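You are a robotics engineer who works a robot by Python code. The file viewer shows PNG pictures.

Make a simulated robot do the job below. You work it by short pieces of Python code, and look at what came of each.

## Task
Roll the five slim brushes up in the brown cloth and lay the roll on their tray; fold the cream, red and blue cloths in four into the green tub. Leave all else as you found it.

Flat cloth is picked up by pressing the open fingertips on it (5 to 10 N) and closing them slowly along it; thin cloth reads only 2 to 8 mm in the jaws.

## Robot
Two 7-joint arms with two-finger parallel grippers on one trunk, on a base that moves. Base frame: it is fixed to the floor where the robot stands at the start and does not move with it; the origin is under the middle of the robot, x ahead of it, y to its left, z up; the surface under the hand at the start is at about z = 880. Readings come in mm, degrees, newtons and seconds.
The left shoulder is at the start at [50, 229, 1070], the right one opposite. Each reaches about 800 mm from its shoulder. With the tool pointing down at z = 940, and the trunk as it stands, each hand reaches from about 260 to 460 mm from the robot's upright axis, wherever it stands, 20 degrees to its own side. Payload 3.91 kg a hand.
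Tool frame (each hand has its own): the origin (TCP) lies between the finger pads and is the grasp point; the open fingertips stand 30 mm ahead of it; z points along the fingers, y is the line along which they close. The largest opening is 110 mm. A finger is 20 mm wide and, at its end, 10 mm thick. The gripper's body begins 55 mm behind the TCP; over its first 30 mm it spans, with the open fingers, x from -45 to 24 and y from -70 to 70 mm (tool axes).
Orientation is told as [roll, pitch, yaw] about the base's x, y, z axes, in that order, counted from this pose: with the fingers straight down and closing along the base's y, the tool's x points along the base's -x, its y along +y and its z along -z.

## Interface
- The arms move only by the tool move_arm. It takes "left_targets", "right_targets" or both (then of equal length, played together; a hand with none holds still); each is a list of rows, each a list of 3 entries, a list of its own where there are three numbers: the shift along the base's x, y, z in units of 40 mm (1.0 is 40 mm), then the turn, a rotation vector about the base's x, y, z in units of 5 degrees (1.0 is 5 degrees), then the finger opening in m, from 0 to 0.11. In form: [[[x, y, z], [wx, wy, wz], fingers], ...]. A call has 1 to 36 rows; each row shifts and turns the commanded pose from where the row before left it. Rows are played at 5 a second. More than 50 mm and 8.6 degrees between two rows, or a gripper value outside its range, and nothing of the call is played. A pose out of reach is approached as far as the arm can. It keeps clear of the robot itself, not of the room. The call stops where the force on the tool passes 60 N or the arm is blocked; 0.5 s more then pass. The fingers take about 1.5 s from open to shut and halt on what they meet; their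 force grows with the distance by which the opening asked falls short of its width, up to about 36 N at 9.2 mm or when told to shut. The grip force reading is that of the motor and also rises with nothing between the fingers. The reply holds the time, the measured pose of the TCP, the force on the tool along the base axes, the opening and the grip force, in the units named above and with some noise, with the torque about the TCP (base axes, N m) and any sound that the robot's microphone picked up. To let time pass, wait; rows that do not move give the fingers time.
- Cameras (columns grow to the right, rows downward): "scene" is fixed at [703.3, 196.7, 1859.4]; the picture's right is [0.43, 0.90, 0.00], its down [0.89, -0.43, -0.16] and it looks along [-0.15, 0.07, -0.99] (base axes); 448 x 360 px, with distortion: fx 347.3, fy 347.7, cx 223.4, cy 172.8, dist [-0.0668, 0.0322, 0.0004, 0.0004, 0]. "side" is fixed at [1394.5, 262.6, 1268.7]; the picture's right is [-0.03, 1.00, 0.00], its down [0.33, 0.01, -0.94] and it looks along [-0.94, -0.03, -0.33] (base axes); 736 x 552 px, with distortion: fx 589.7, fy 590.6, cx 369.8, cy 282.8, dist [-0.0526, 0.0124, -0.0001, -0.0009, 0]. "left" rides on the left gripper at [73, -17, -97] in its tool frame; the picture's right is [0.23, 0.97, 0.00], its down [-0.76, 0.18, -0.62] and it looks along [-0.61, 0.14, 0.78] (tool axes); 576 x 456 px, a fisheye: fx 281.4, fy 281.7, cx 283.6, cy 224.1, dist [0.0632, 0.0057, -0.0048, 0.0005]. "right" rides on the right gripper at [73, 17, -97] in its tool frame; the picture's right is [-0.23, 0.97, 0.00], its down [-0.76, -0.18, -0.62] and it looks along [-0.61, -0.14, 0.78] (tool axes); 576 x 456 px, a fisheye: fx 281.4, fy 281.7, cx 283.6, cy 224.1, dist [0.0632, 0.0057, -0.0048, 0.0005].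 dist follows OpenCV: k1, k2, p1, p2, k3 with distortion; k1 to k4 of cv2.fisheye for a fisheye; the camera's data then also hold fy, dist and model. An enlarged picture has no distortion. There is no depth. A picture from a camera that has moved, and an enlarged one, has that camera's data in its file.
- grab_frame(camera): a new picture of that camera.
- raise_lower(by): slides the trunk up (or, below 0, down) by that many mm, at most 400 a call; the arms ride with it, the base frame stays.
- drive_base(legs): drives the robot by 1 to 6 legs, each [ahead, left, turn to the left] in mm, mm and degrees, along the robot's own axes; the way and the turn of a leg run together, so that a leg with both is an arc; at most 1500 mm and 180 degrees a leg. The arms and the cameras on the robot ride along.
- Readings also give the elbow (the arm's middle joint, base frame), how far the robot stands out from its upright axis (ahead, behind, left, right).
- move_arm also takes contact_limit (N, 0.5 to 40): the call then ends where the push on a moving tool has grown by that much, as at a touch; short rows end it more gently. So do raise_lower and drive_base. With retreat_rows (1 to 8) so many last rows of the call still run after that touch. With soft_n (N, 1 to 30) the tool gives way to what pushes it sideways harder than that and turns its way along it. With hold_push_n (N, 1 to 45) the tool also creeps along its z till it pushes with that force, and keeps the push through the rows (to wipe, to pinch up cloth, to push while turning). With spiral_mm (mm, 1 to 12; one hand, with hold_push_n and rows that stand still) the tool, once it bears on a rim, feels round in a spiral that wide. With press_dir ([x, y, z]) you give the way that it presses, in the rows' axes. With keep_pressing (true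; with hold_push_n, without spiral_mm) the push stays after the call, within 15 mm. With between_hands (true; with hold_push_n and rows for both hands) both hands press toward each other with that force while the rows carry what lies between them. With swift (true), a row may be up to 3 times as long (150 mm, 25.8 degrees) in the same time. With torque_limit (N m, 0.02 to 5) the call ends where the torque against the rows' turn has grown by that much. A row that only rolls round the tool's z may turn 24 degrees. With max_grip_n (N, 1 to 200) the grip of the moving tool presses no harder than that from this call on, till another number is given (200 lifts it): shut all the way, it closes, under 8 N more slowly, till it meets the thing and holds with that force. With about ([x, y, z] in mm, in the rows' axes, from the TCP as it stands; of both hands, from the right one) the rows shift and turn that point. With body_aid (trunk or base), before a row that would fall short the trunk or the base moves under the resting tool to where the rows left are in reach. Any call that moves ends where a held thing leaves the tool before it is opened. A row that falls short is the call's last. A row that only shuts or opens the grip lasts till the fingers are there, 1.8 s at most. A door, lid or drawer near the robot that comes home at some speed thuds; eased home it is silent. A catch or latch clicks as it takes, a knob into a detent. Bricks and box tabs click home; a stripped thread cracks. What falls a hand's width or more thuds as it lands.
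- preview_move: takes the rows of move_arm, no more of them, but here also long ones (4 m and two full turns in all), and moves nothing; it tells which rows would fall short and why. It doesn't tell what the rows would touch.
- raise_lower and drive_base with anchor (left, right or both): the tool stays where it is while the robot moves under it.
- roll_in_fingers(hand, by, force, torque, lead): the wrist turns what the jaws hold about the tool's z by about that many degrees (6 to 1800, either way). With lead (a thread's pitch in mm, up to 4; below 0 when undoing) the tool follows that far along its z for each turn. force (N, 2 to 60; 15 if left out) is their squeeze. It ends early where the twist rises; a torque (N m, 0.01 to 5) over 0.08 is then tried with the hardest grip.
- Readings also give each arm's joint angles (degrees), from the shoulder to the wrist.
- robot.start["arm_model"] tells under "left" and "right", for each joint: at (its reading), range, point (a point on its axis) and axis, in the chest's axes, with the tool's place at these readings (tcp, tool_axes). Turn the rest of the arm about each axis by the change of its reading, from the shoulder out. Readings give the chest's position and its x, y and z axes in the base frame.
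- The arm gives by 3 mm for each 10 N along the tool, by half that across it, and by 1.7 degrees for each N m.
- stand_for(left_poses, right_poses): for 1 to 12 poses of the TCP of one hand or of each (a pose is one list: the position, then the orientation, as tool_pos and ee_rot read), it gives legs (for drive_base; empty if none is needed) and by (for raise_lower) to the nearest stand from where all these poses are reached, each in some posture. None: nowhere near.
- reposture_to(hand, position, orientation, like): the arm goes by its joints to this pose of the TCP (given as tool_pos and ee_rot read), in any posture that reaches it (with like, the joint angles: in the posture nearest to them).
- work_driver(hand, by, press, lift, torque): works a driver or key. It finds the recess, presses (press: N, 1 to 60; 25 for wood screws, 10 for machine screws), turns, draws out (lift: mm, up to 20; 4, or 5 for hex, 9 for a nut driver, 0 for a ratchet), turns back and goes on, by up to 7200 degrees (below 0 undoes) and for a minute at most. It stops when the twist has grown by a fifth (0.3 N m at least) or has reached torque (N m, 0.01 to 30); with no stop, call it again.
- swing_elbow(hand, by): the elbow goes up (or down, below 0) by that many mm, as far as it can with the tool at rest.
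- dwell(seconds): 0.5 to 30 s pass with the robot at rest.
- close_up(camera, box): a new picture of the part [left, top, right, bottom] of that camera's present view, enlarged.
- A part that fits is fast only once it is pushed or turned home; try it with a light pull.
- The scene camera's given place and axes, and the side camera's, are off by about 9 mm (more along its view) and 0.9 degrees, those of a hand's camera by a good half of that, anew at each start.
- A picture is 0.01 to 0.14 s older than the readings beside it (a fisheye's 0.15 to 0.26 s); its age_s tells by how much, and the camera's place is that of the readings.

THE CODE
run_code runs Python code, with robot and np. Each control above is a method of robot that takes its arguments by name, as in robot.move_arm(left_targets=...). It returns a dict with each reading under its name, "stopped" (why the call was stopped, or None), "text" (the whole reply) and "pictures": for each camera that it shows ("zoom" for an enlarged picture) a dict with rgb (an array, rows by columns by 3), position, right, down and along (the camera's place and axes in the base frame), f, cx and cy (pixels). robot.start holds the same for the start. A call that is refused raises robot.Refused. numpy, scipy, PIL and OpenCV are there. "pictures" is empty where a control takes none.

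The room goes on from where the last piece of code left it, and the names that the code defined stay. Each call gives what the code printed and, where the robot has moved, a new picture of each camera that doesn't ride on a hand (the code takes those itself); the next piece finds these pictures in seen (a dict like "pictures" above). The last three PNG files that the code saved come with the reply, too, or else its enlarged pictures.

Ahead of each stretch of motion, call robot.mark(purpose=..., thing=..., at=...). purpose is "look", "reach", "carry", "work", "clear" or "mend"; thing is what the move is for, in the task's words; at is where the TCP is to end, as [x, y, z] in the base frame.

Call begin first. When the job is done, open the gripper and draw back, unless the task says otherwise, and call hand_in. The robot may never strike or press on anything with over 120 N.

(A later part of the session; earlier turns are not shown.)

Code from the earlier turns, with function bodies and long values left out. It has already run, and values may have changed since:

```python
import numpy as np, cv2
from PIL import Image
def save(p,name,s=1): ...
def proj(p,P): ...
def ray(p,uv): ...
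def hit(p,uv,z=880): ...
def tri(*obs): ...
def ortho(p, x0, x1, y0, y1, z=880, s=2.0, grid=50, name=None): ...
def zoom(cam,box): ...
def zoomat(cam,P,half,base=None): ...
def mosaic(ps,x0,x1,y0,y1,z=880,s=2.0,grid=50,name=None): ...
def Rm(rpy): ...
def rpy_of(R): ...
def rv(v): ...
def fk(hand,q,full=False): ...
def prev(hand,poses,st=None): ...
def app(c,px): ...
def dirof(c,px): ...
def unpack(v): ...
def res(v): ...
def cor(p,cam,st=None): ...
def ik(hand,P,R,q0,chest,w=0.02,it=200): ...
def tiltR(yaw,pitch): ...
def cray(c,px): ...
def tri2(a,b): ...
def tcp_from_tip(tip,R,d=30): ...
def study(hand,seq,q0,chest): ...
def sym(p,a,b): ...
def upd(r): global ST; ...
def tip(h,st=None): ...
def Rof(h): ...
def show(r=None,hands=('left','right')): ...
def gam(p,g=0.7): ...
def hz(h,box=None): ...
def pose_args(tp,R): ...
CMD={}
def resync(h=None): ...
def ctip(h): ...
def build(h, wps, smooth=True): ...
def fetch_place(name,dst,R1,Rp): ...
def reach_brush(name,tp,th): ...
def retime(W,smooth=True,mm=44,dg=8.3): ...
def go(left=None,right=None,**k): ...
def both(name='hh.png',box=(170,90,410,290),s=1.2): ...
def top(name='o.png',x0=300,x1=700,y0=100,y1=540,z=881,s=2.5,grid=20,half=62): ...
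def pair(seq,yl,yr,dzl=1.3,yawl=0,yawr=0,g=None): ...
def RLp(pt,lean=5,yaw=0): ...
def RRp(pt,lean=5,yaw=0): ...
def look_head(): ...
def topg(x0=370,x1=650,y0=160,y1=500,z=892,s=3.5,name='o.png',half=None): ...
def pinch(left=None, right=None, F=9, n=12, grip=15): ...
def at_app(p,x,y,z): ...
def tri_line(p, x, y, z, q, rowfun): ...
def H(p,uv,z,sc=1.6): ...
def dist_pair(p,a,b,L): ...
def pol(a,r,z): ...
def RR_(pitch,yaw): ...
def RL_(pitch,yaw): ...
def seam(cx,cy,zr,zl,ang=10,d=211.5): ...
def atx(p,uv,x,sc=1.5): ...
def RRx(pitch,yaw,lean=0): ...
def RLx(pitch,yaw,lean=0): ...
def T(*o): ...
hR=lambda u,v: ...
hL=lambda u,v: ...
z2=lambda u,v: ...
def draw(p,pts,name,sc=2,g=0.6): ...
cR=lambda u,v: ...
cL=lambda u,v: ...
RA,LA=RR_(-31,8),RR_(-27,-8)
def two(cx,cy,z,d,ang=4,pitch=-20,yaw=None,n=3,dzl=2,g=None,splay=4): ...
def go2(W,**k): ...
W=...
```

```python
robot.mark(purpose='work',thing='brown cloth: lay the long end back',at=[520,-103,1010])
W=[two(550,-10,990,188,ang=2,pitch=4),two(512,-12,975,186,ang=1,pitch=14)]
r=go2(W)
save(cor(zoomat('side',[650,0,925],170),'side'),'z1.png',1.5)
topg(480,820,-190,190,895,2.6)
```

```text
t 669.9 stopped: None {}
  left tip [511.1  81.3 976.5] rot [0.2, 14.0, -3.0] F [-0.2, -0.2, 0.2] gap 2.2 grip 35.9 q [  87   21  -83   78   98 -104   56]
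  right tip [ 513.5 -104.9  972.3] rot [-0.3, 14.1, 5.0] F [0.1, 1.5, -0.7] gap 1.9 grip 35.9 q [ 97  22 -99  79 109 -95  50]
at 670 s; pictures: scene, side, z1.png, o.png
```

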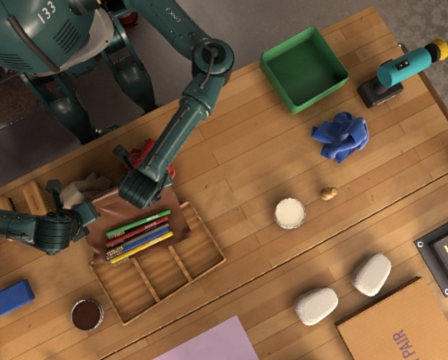

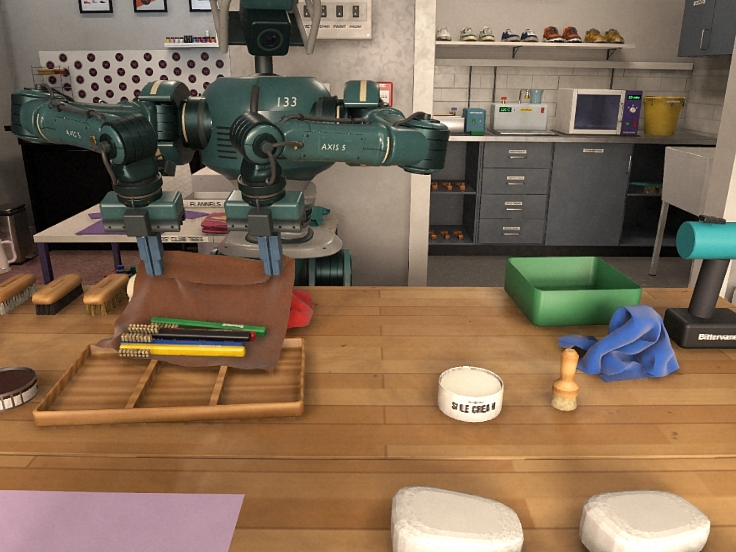

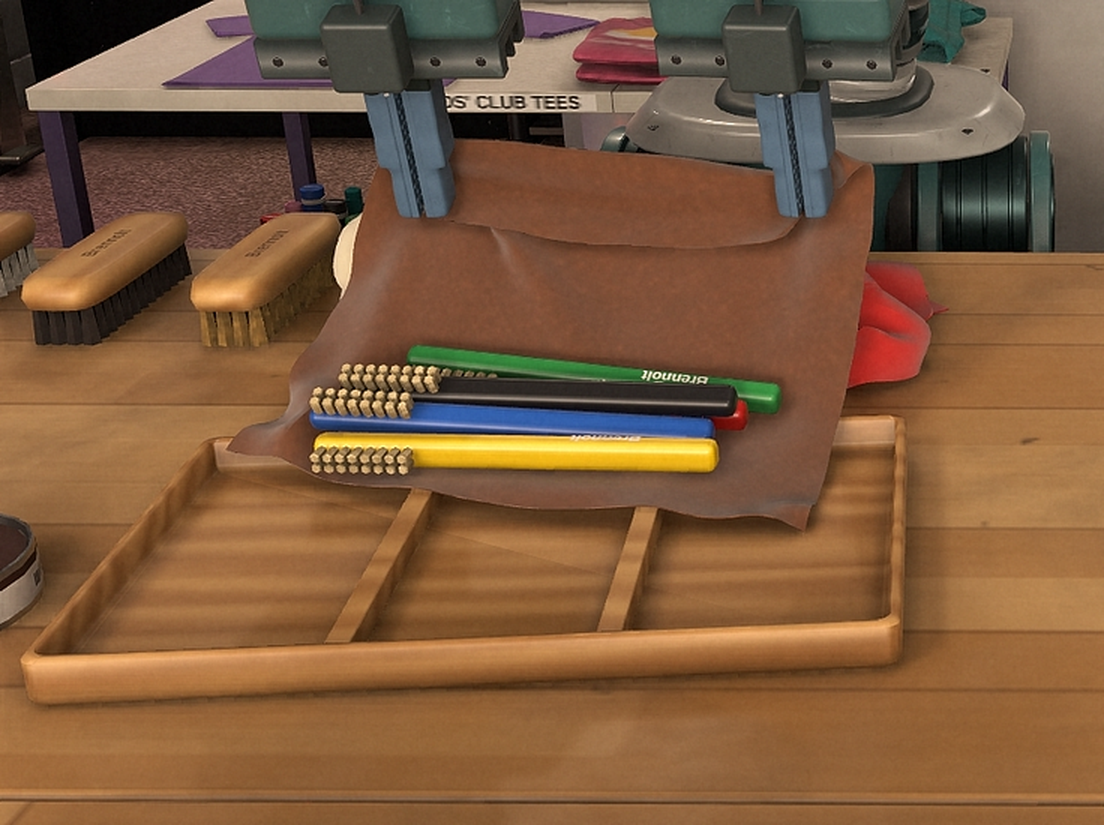

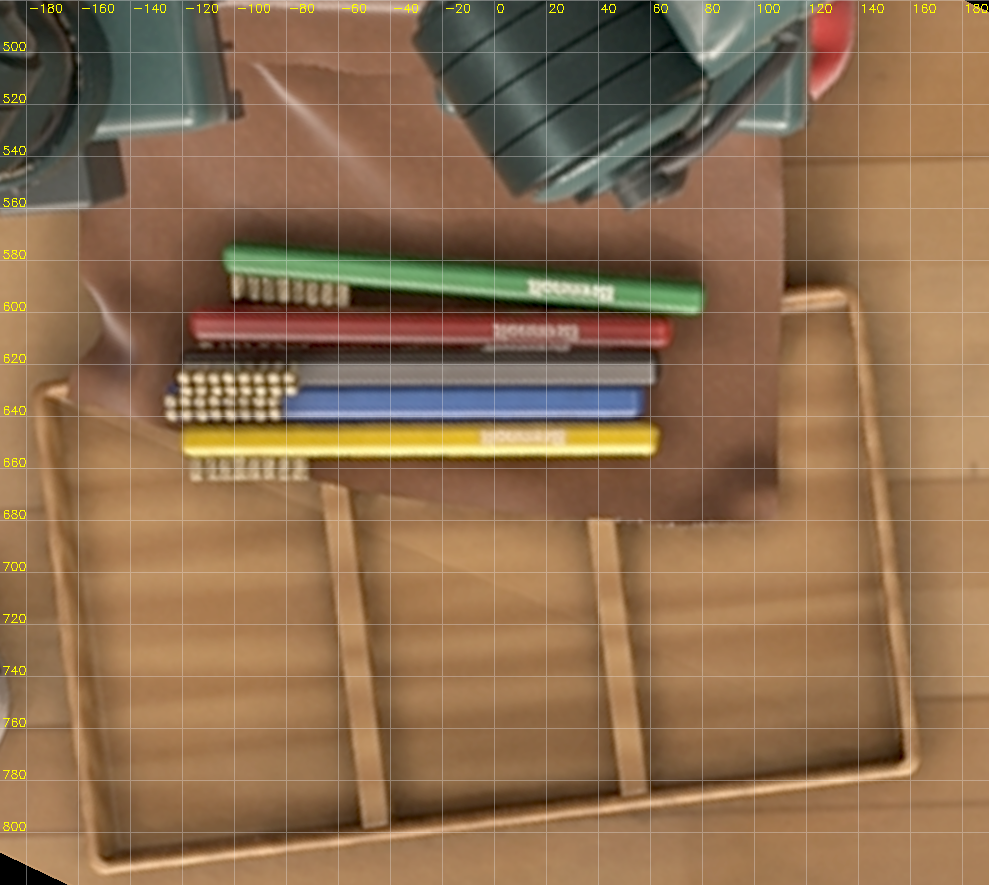

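```python
robot.mark(purpose='clear',thing='brown cloth',at=[520,-103,1040])
W=[two(514,-12,972,182,ang=1,pitch=14,g=26,n=3),two(535,-12,1010,200,ang=1,pitch=8,g=30,n=3)]
r=go2(W)
robot.mark(purpose='reach',thing='far edge of the brown cloth',at=[632,-152,990])
r=go(right=[([640,-152,965],RR_(-8,0),34,6)],left=[([668,86,960],RR_(-12,0),40,6)])
pR,pL=both()
sd=cor(zoomat('side',[630,-20,915],170),'side'); save(sd,'z1.png',1.5)
topg(480,820,-190,190,895,2.6)
```

```text
t 673.2 stopped: None {}
  left tip [ 533.5   88.5 1010.6] rot [0.3, 8.2, -2.9] F [-0.5, 1.1, -0.1] gap 30.4 grip 0.0 q [  91   22  -81   78   96 -104   54]
  right tip [ 536.4 -112.2 1007.6] rot [-0.2, 8.2, 5.0] F [-0.1, -0.1, -0.3] gap 28.4 grip 0.1 q [101  24 -97  78 106 -95  49]
t 674.8 stopped: None {}
  left tip [669.1  86.5 958.8] rot [0.3, -11.5, -0.2] F [-0.4, 0.8, -0.1] gap 38.8 grip 0.1 q [ 88  14 -86  57  79 -84  43]
  right tip [ 640.4 -152.2  963. ] rot [-0.1, -7.8, 0.1] F [-0.2, -0.3, -0.2] gap 34.3 grip 0.1 q [  97   24 -101   68   93  -80   44]
at 675 s; pictures: scene, side, hh.png, z1.png, o.png
```

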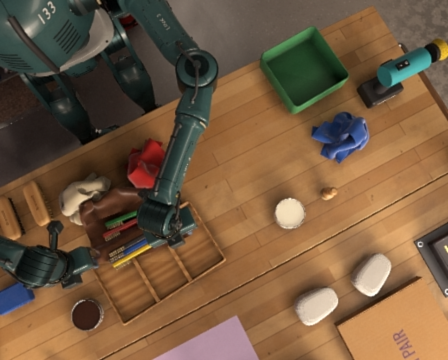

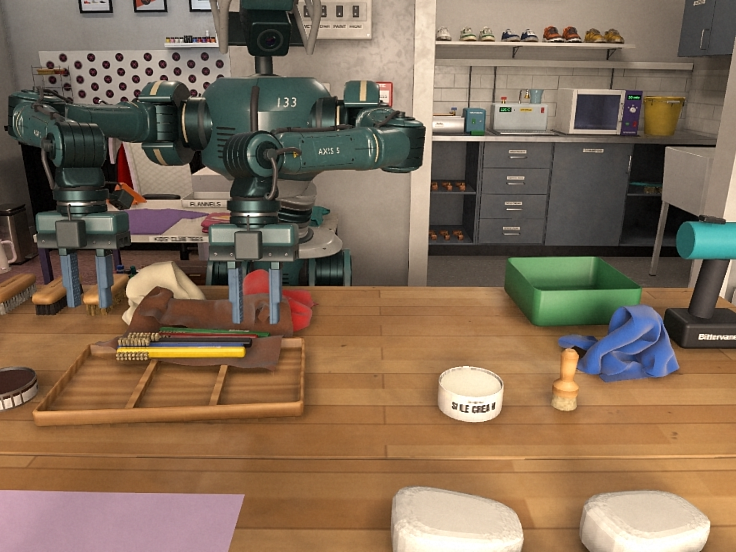

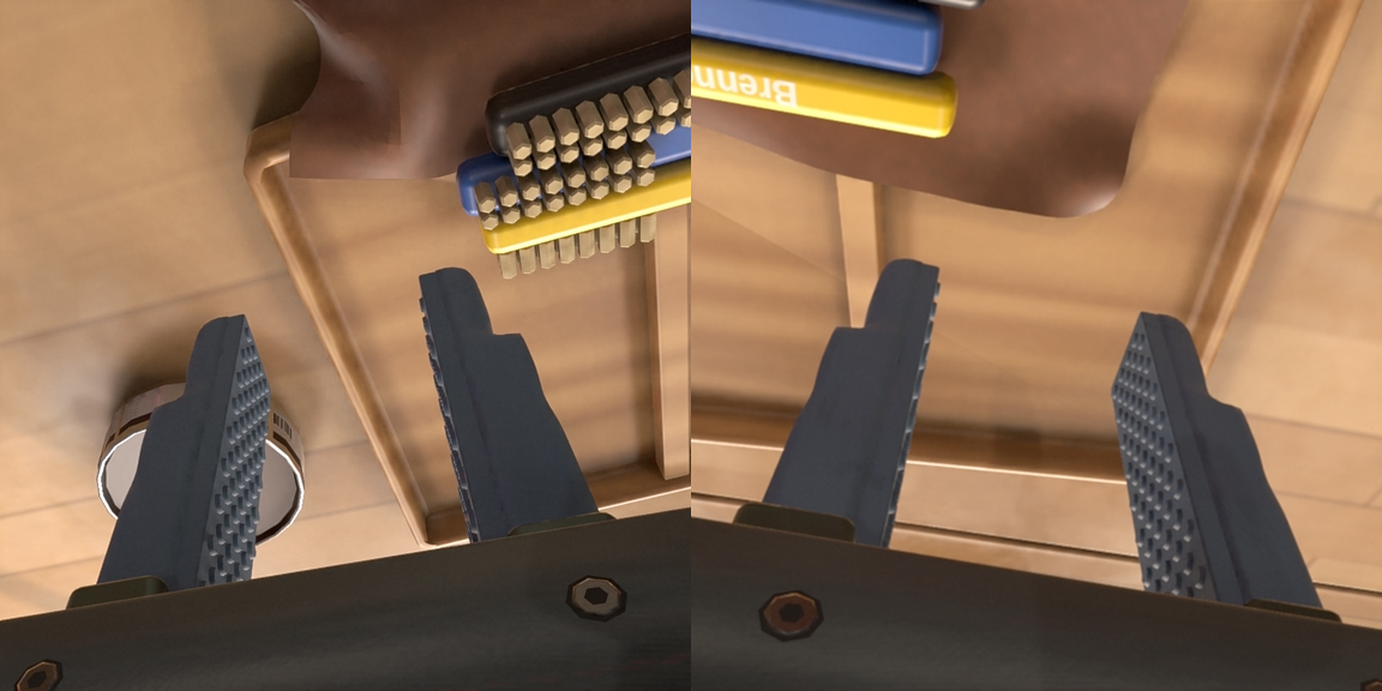

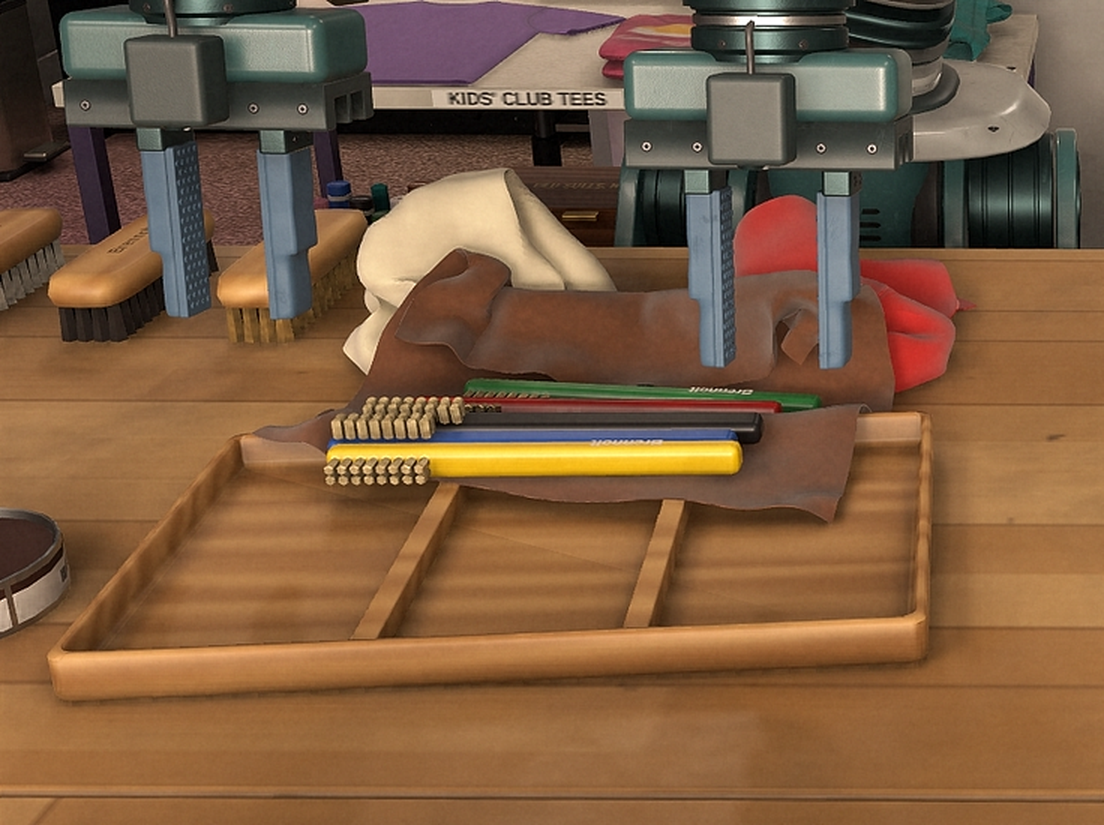

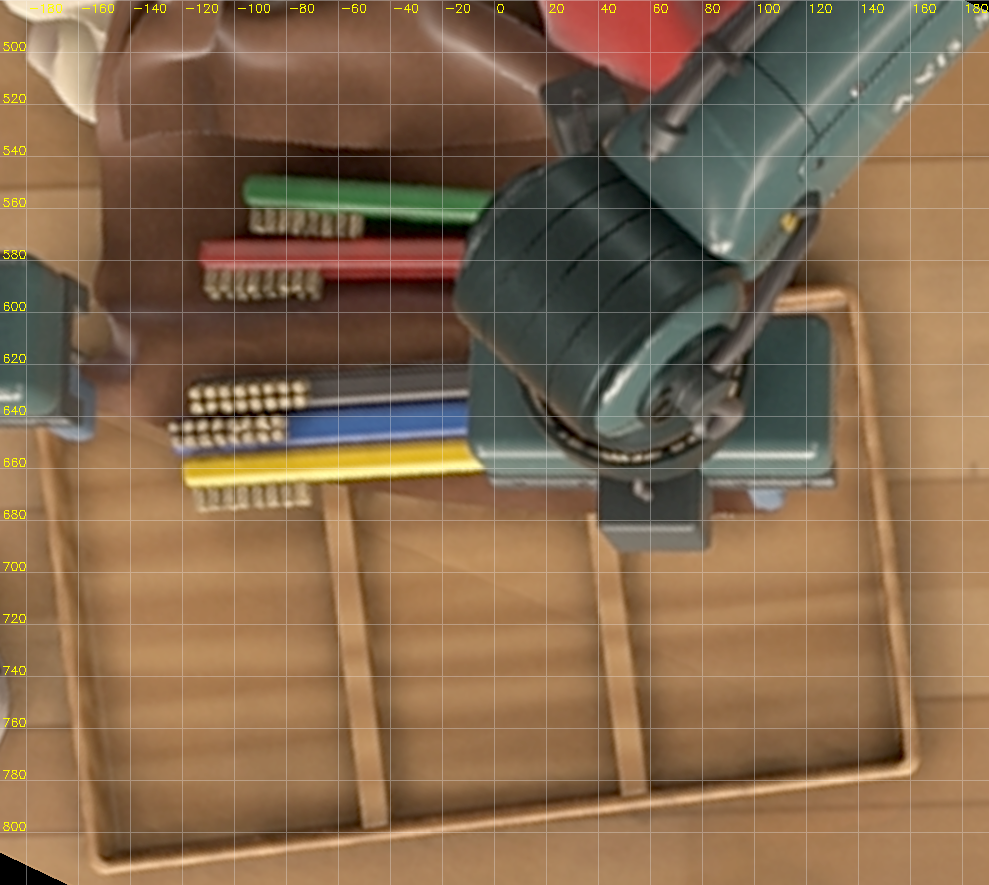

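```python
s1=cor(zoomat('side',[632,-140,900],45),'side'); s2=cor(zoomat('side',[670,85,895],45),'side')
Image.fromarray(np.hstack([gam(s1,0.7),gam(s2,0.7)])).save('z1.png')
pR=hz('right',(200,50,360,210)); pL=hz('left',(220,50,380,210))
im=Image.fromarray(np.hstack([gam(pR,0.7),gam(pL,0.7)])); im.resize((int(im.width*1.2),int(im.height*1.2)),Image.LANCZOS).save('hh.png')
```

```text
at 675 s; pictures: z1.png, hh.png
```

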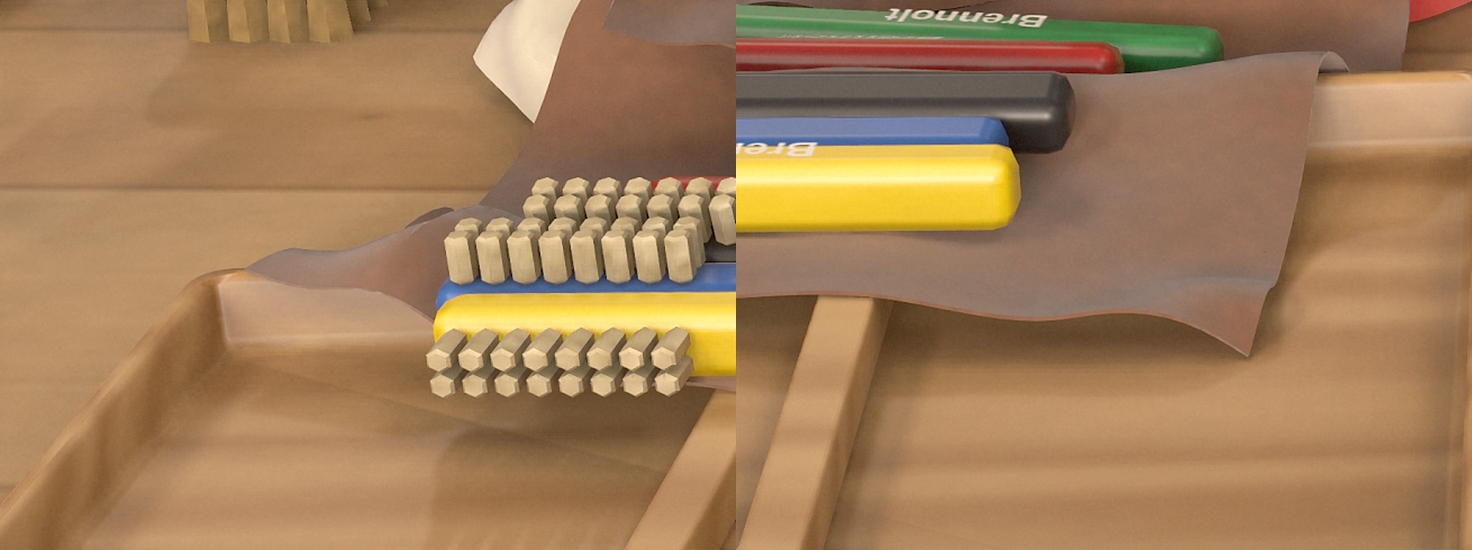

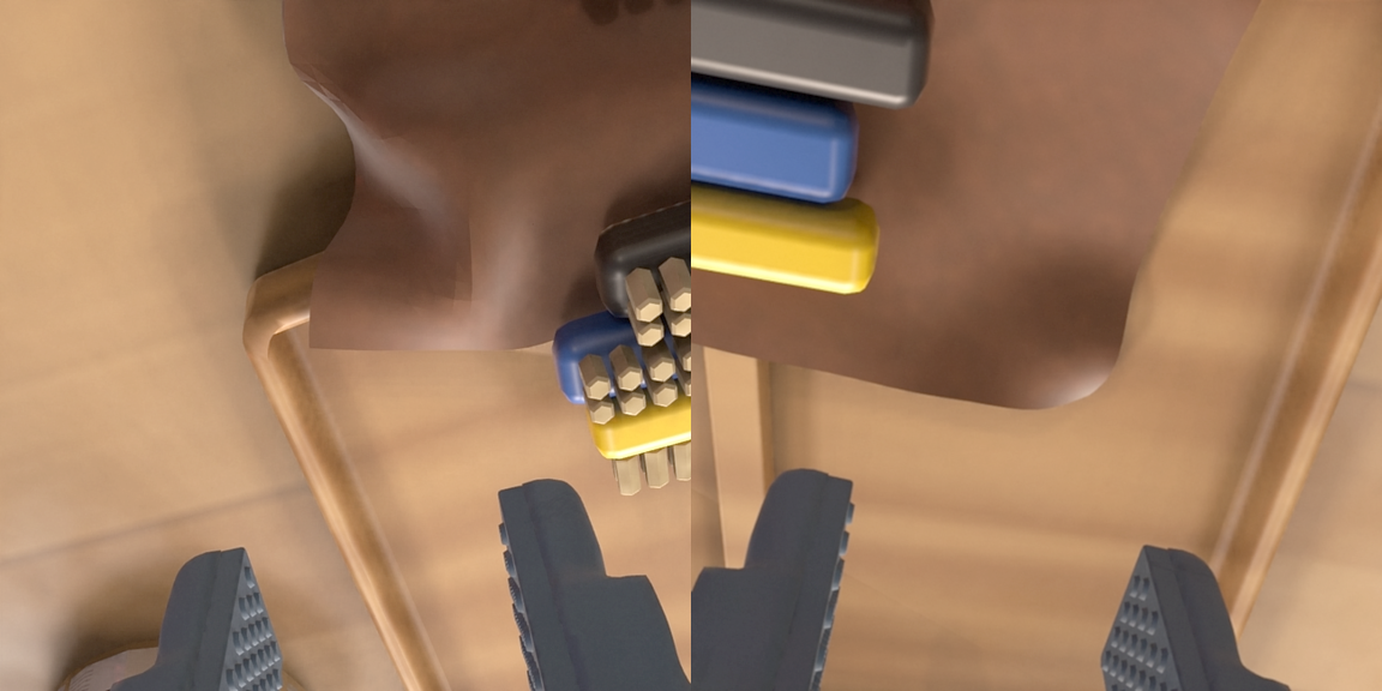

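```python
print('R corner',T((pR,hR(309,347)),(s1,(246,269))))
print('R edge v',T((pR,hR(490,349)),(s1,(382,291))))
print('R side v1',T((pR,hR(322,250)),(s1,(290,249))))
print('R wave',T((pR,hR(355,170)),(s1,(430,225))))
print('rim corner',T((pR,hR(262,300)),(s1,(205,276))))
print('blue tip',T((pR,hR(560,365)),(s1,(440,292))))
print('black tip',np.round(hit(pR,hR(597,260),905)))
print('L corner',T((pL,hL(1100,388)),(s2,(1249-736,356))))
print('L edge',T((pL,hL(1030,409)),(s2,(1170-736,311))))
print('yellow end',T((pL,hL(877,250)),(s2,(1018-736,185))))
for uv in ((1135,280),(1190,150),(1250,10)): print(np.round(hit(pL,hL(*uv),897)))
```

```text
R corner (array([ 634.8, -162.4,  902.2]), [1.4, 1.4])
R edge v (array([ 643.4, -131.9,  902.8]), [2.5, 2.5])
R side v1 (array([ 621.2, -158.3,  899.8]), [3.9, 3.9])
R wave (array([ 607.9, -144.6,  899. ]), [2.0, 2.0])
rim corner (array([ 628.1, -171.2,  897. ]), [4.0, 4.0])
blue tip (array([ 648. , -119.6,  905.1]), [1.9, 1.9])
black tip [ 630. -110.  905.]
L corner (array([678.1, 109.1, 885.8]), [0.1, 0.1])
L edge (array([680.2,  96.1, 895.1]), [0.5, 0.5])
yellow end (array([652.9,  64.1, 904.5]), [1.0, 1.0])
[651. 106. 897.]
[630. 107. 897.]
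[612. 109. 897.]
at 675 s; pictures: none, as the robot has not moved
```

```python
robot.mark(purpose='reach',thing='far corners of the brown cloth',at=[628,-144,931])
resync(); CMD['right'][2]=34; CMD['left'][2]=40
RA,LA=RR_(-4,8),RR_(-12,0)
r=go(right=[([630,-144,915],RA,27,3),([630,-144,902],RA,27,2)],left=[([672,87,912],LA,30,3),([672,87,891],LA,30,2)])
r=go(right=[(None,None,27,3)],left=[(None,None,30,3)],hold_push_n=5,press_dir=[0,0,-1],check=False)
pR,pL=both()
save(cor(zoomat('side',[650,-25,905],160),'side'),'z1.png',1.5)
```

```text
t 676.2 stopped: None {}
  left tip [671.4  87.3 891.1] rot [-0.1, -12.3, 0.2] F [-0.4, 0.6, 0.4] gap 29.8 grip 0.4 q [ 82  13 -87  56  75 -77  44]
  right tip [ 630.2 -143.9  901.6] rot [-0.2, -4.3, 8.0] F [0.2, 0.0, 0.0] gap 26.4 grip 0.1 q [  90   22 -101   65   92  -77   36]
t 677.0 stopped: None {}
  left tip [671.6  87.3 890.4] rot [-0.1, -12.4, 0.2] F [-0.3, 0.7, 4.2] gap 29.8 grip 0.1 q [ 82  13 -87  56  74 -77  44]
  right tip [ 629.5 -143.4  899.6] rot [-0.1, -4.5, 7.9] F [0.0, 0.1, 6.4] gap 26.4 grip 0.1 q [  90   22 -101   66   92  -77   36]
at 677 s; pictures: scene, side, hh.png, z1.png
```

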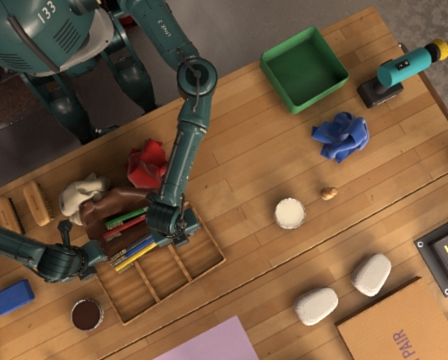

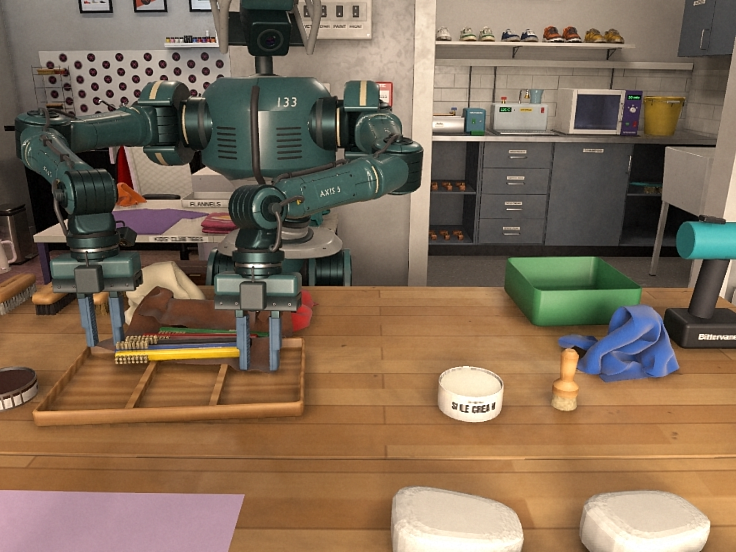

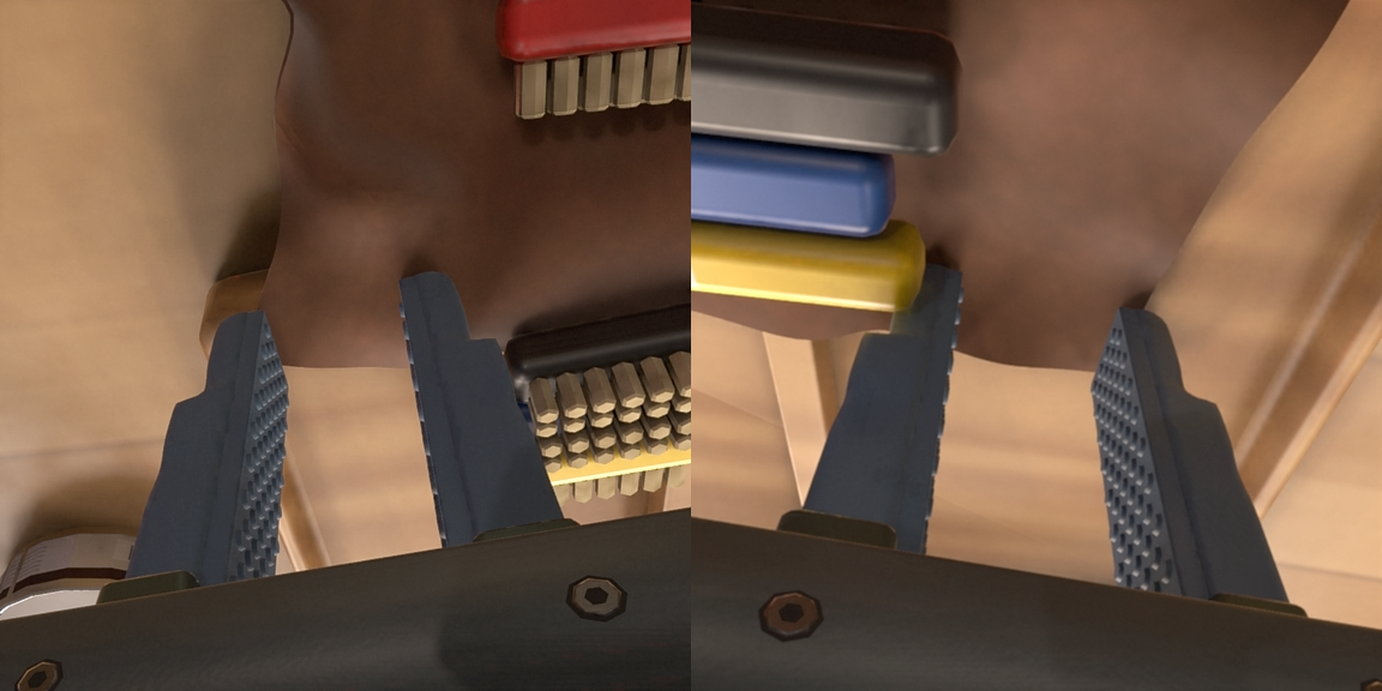

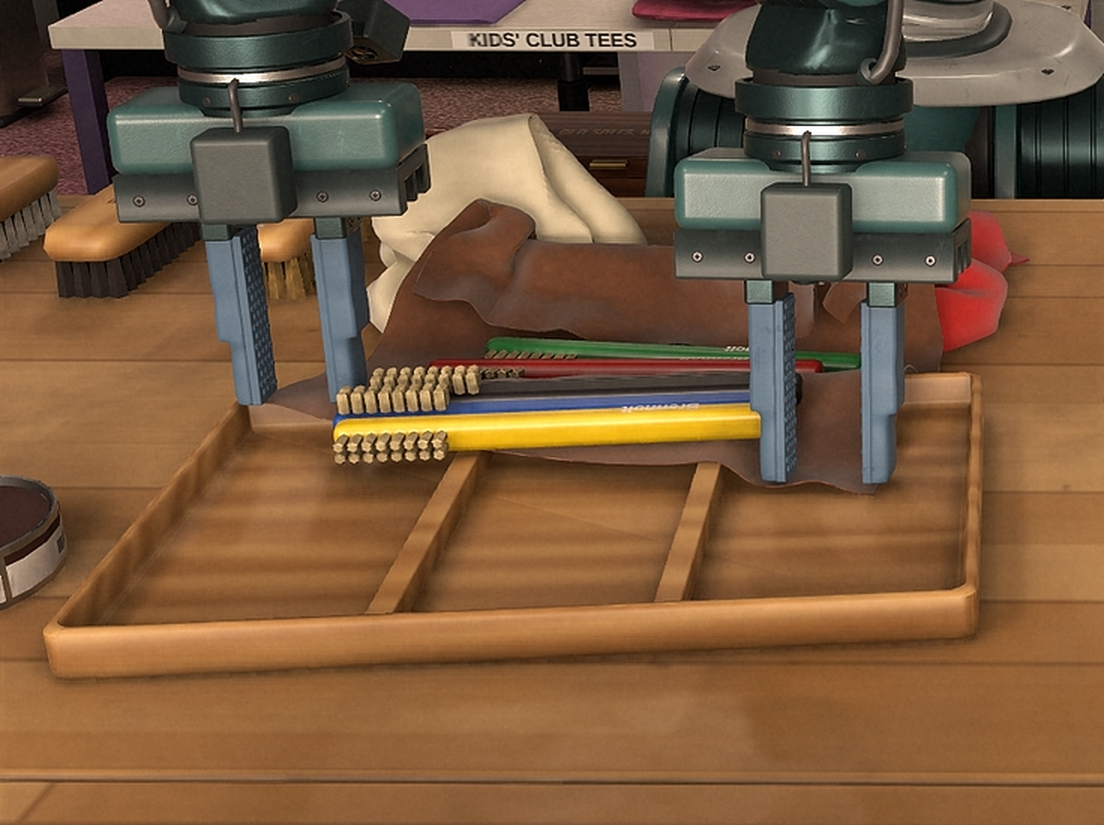

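```python
CMD['right'][2]=27; CMD['left'][2]=30
r=go(right=[(ctip('right')+[0,1,0],None,0,8),(None,None,0,2)],left=[(ctip('left')+[0,-1,0],None,0,8),(None,None,0,2)],hold_push_n=6,press_dir=[0,0,-1],check=False,smooth=False)
pR,pL=both()
```

```text
t 689.8 stopped: None {}
  left tip [671.8  85.4 890.5] rot [0.2, -12.5, 0.1] F [0.0, 0.4, 5.7] gap 1.4 grip 36.3 q [ 82  13 -87  55  74 -77  44]
  right tip [ 629.1 -142.7  899.5] rot [0.0, -4.3, 8.0] F [-1.1, 0.3, 6.0] gap 0.0 grip 28.2 q [  90   22 -100   65   92  -77   36]
at 690 s; pictures: scene, side, hh.png
```

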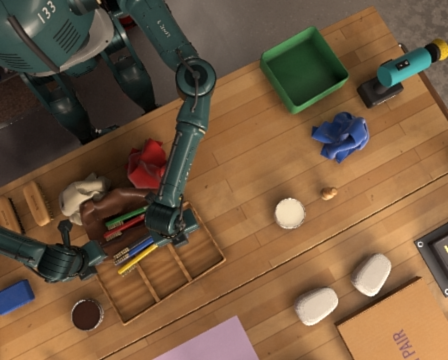

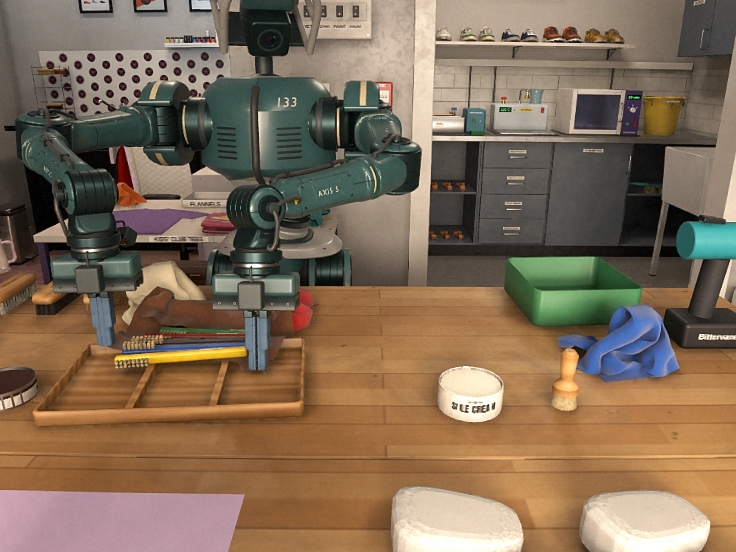

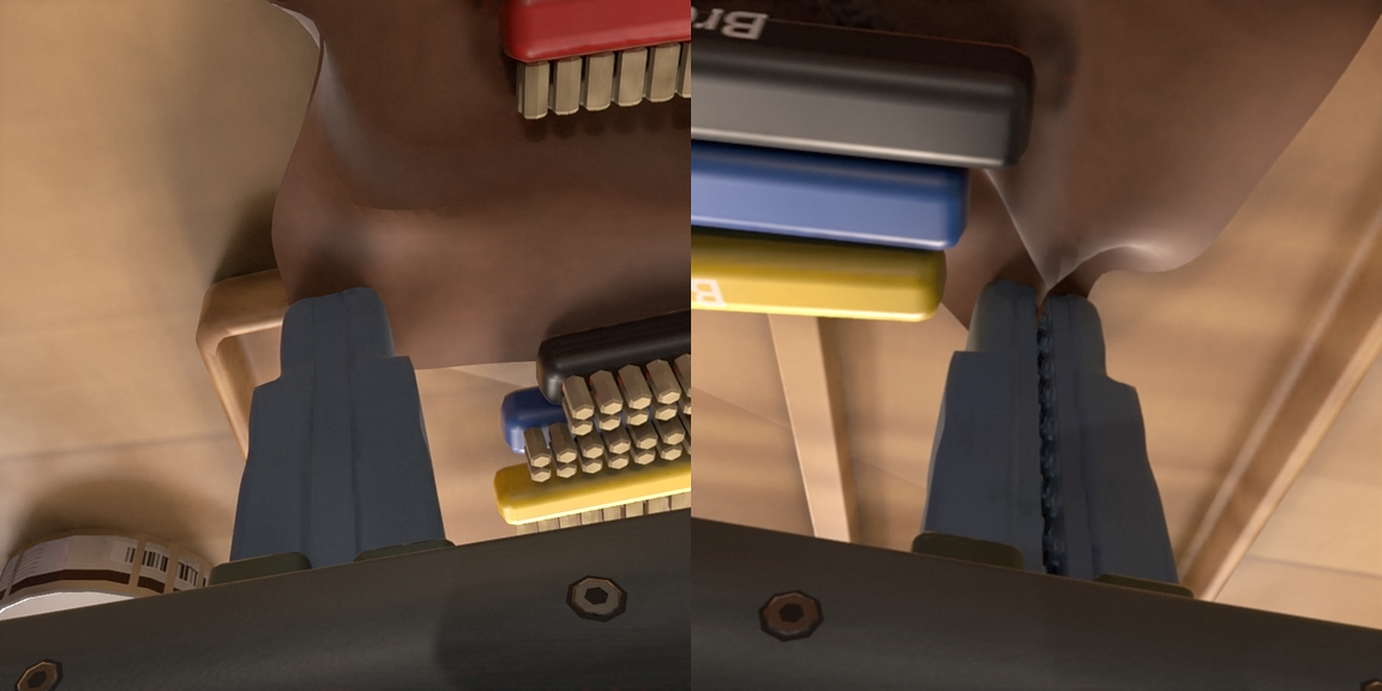

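```python
robot.mark(purpose='mend',thing='right edge of the brown cloth',at=[592,-140,945])
resync(); CMD['right'][2]=0; CMD['left'][2]=0
RA=RRx(0,5,3)
r=go(right=[([628,-146,928],RR_(-4,14),10,2),([600,-146,940],RR_(-2,70),34,7),([593,-142,925],RA,38,4)])
print(np.round(RA,2))
pR=hz('right',(170,70,410,290)); save(pR,'hh.png',1.6)
mosaic([pR],540,700,-190,-60,890,6,10,'o.png')
```

```text
t 693.0 stopped: None {}
  right tip [ 592.7 -142.4  921.6] rot [0.0, -2.8, 95.3] F [0.1, -0.2, -0.1] gap 37.2 grip 0.0 q [ 90  27 -96  73  94 -83 -49]
[[ 0.1 -1.  -0. ]
 [-1.  -0.1  0.1]
 [-0.1  0.  -1. ]]
at 693 s; pictures: scene, side, hh.png, o.png
```

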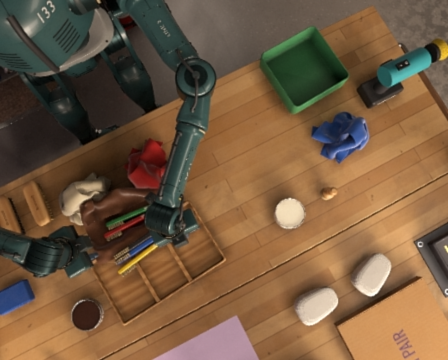

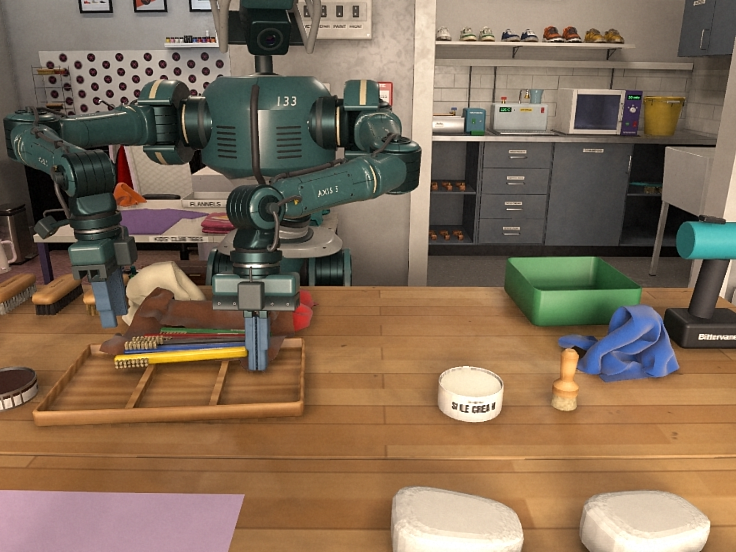

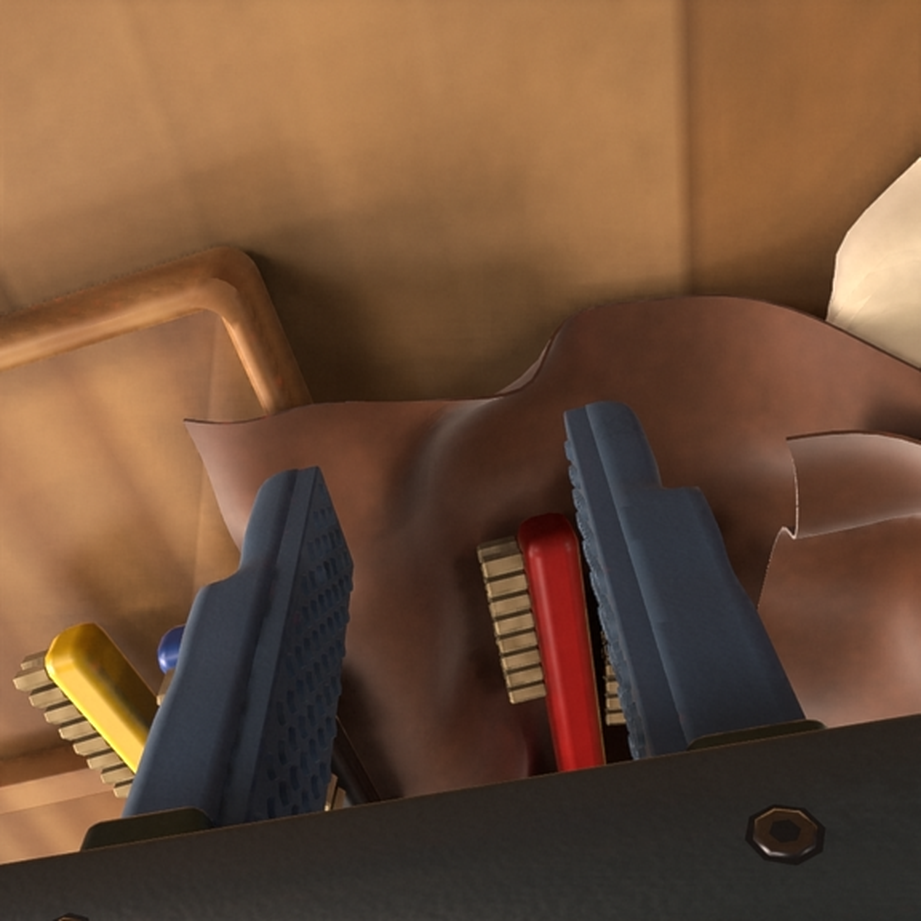

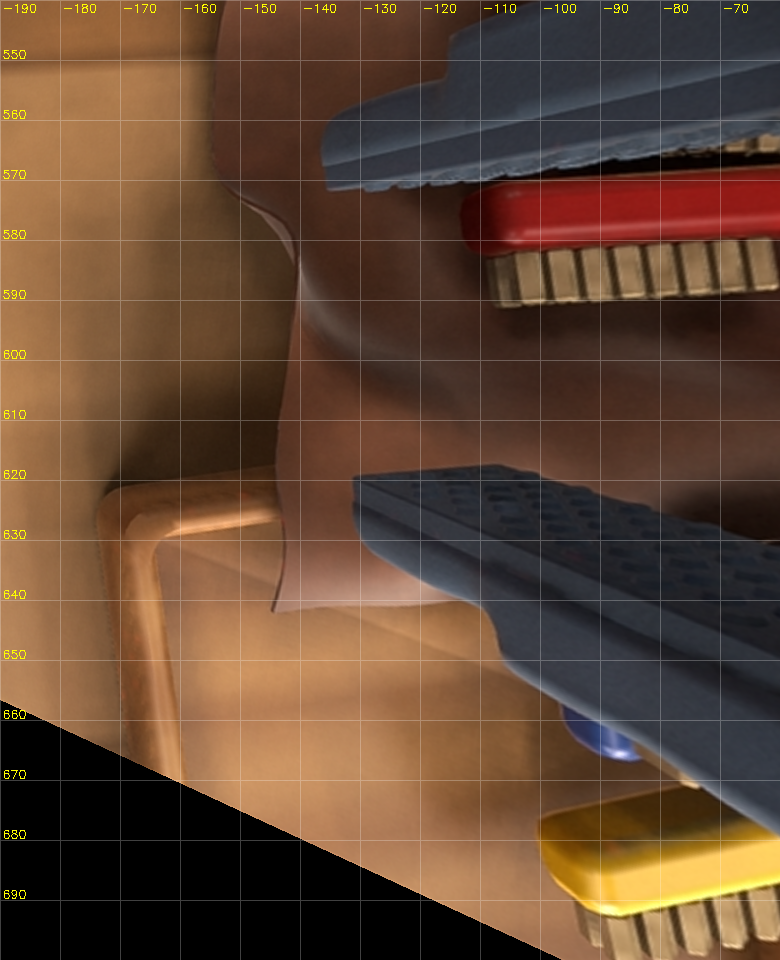

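```python
g0=CMD['left'][2]
r=pinch(right=((584,-138),RA,38,(3,0)),F=7)
CMD['left'][2]=0
pR=hz('right',(170,70,410,290)); save(pR,'hh.png',1.4)
```

```text
t 705.2 stopped: None {}
  right tip [ 587.7 -137.1  879.9] rot [-0.5, -3.2, 94.7] F [0.7, 0.5, 7.5] gap 1.9 grip 36.0 q [ 86  26 -97  74  91 -78 -47]
at 705 s; pictures: scene, side, hh.png
```

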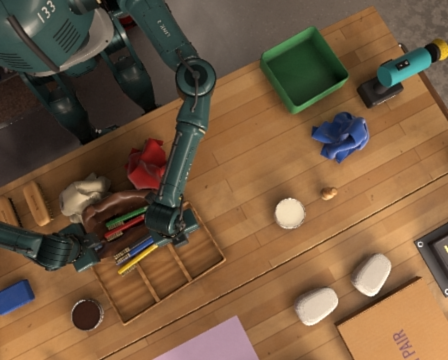

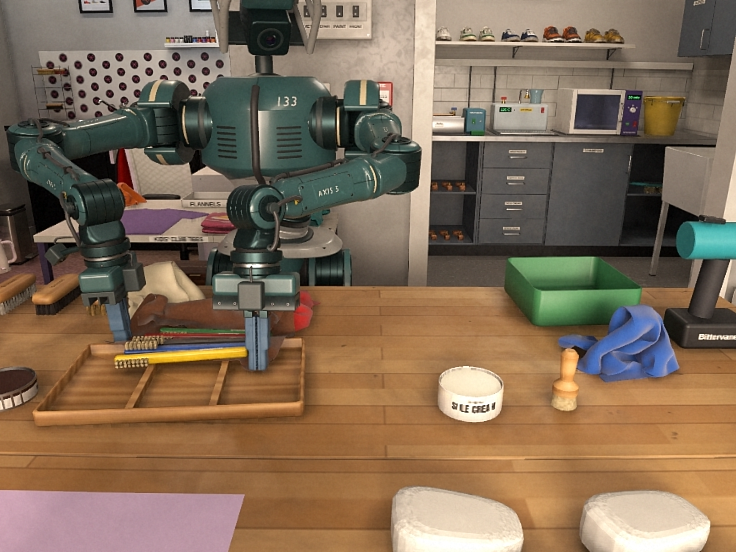

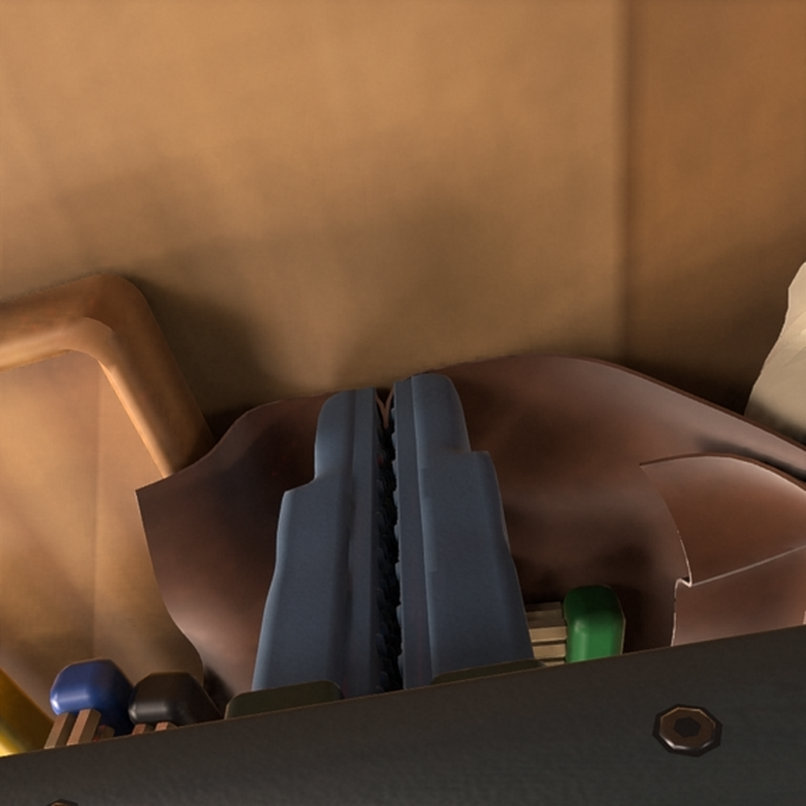

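```python
robot.mark(purpose='mend',thing='brown cloth: draw it into the tray',at=[670,-132,935])
resync(); CMD['right'][2]=0; CMD['left'][2]=0
r=go(right=[([596,-137,912],None,0,3),([635,-136,916],RRx(-4,5,3),0,3),([672,-132,908],RRx(-10,6,3),0,3)],
     left=[([674,87,896],None,0,3),([688,93,900],RR_(-15,0),0,3),([702,98,900],RR_(-17,0),0,3)])
save(cor(zoomat('side',[650,-15,905],165),'side'),'z1.png',1.5)
topg(480,820,-190,190,895,2.6)
```

```text
t 707.5 stopped: None {}
  left tip [701.8  98.3 895.8] rot [-0.1, -16.9, 0.0] F [-0.6, 0.5, 0.3] gap 1.4 grip 35.9 q [ 82  12 -87  51  72 -73  41]
  right tip [ 671.2 -132.5  904.1] rot [-9.8, -2.8, 96.6] F [-0.6, 0.4, -0.1] gap 1.9 grip 35.8 q [ 86  19 -94  56  87 -74 -58]
at 707 s; pictures: scene, side, z1.png, o.png
```

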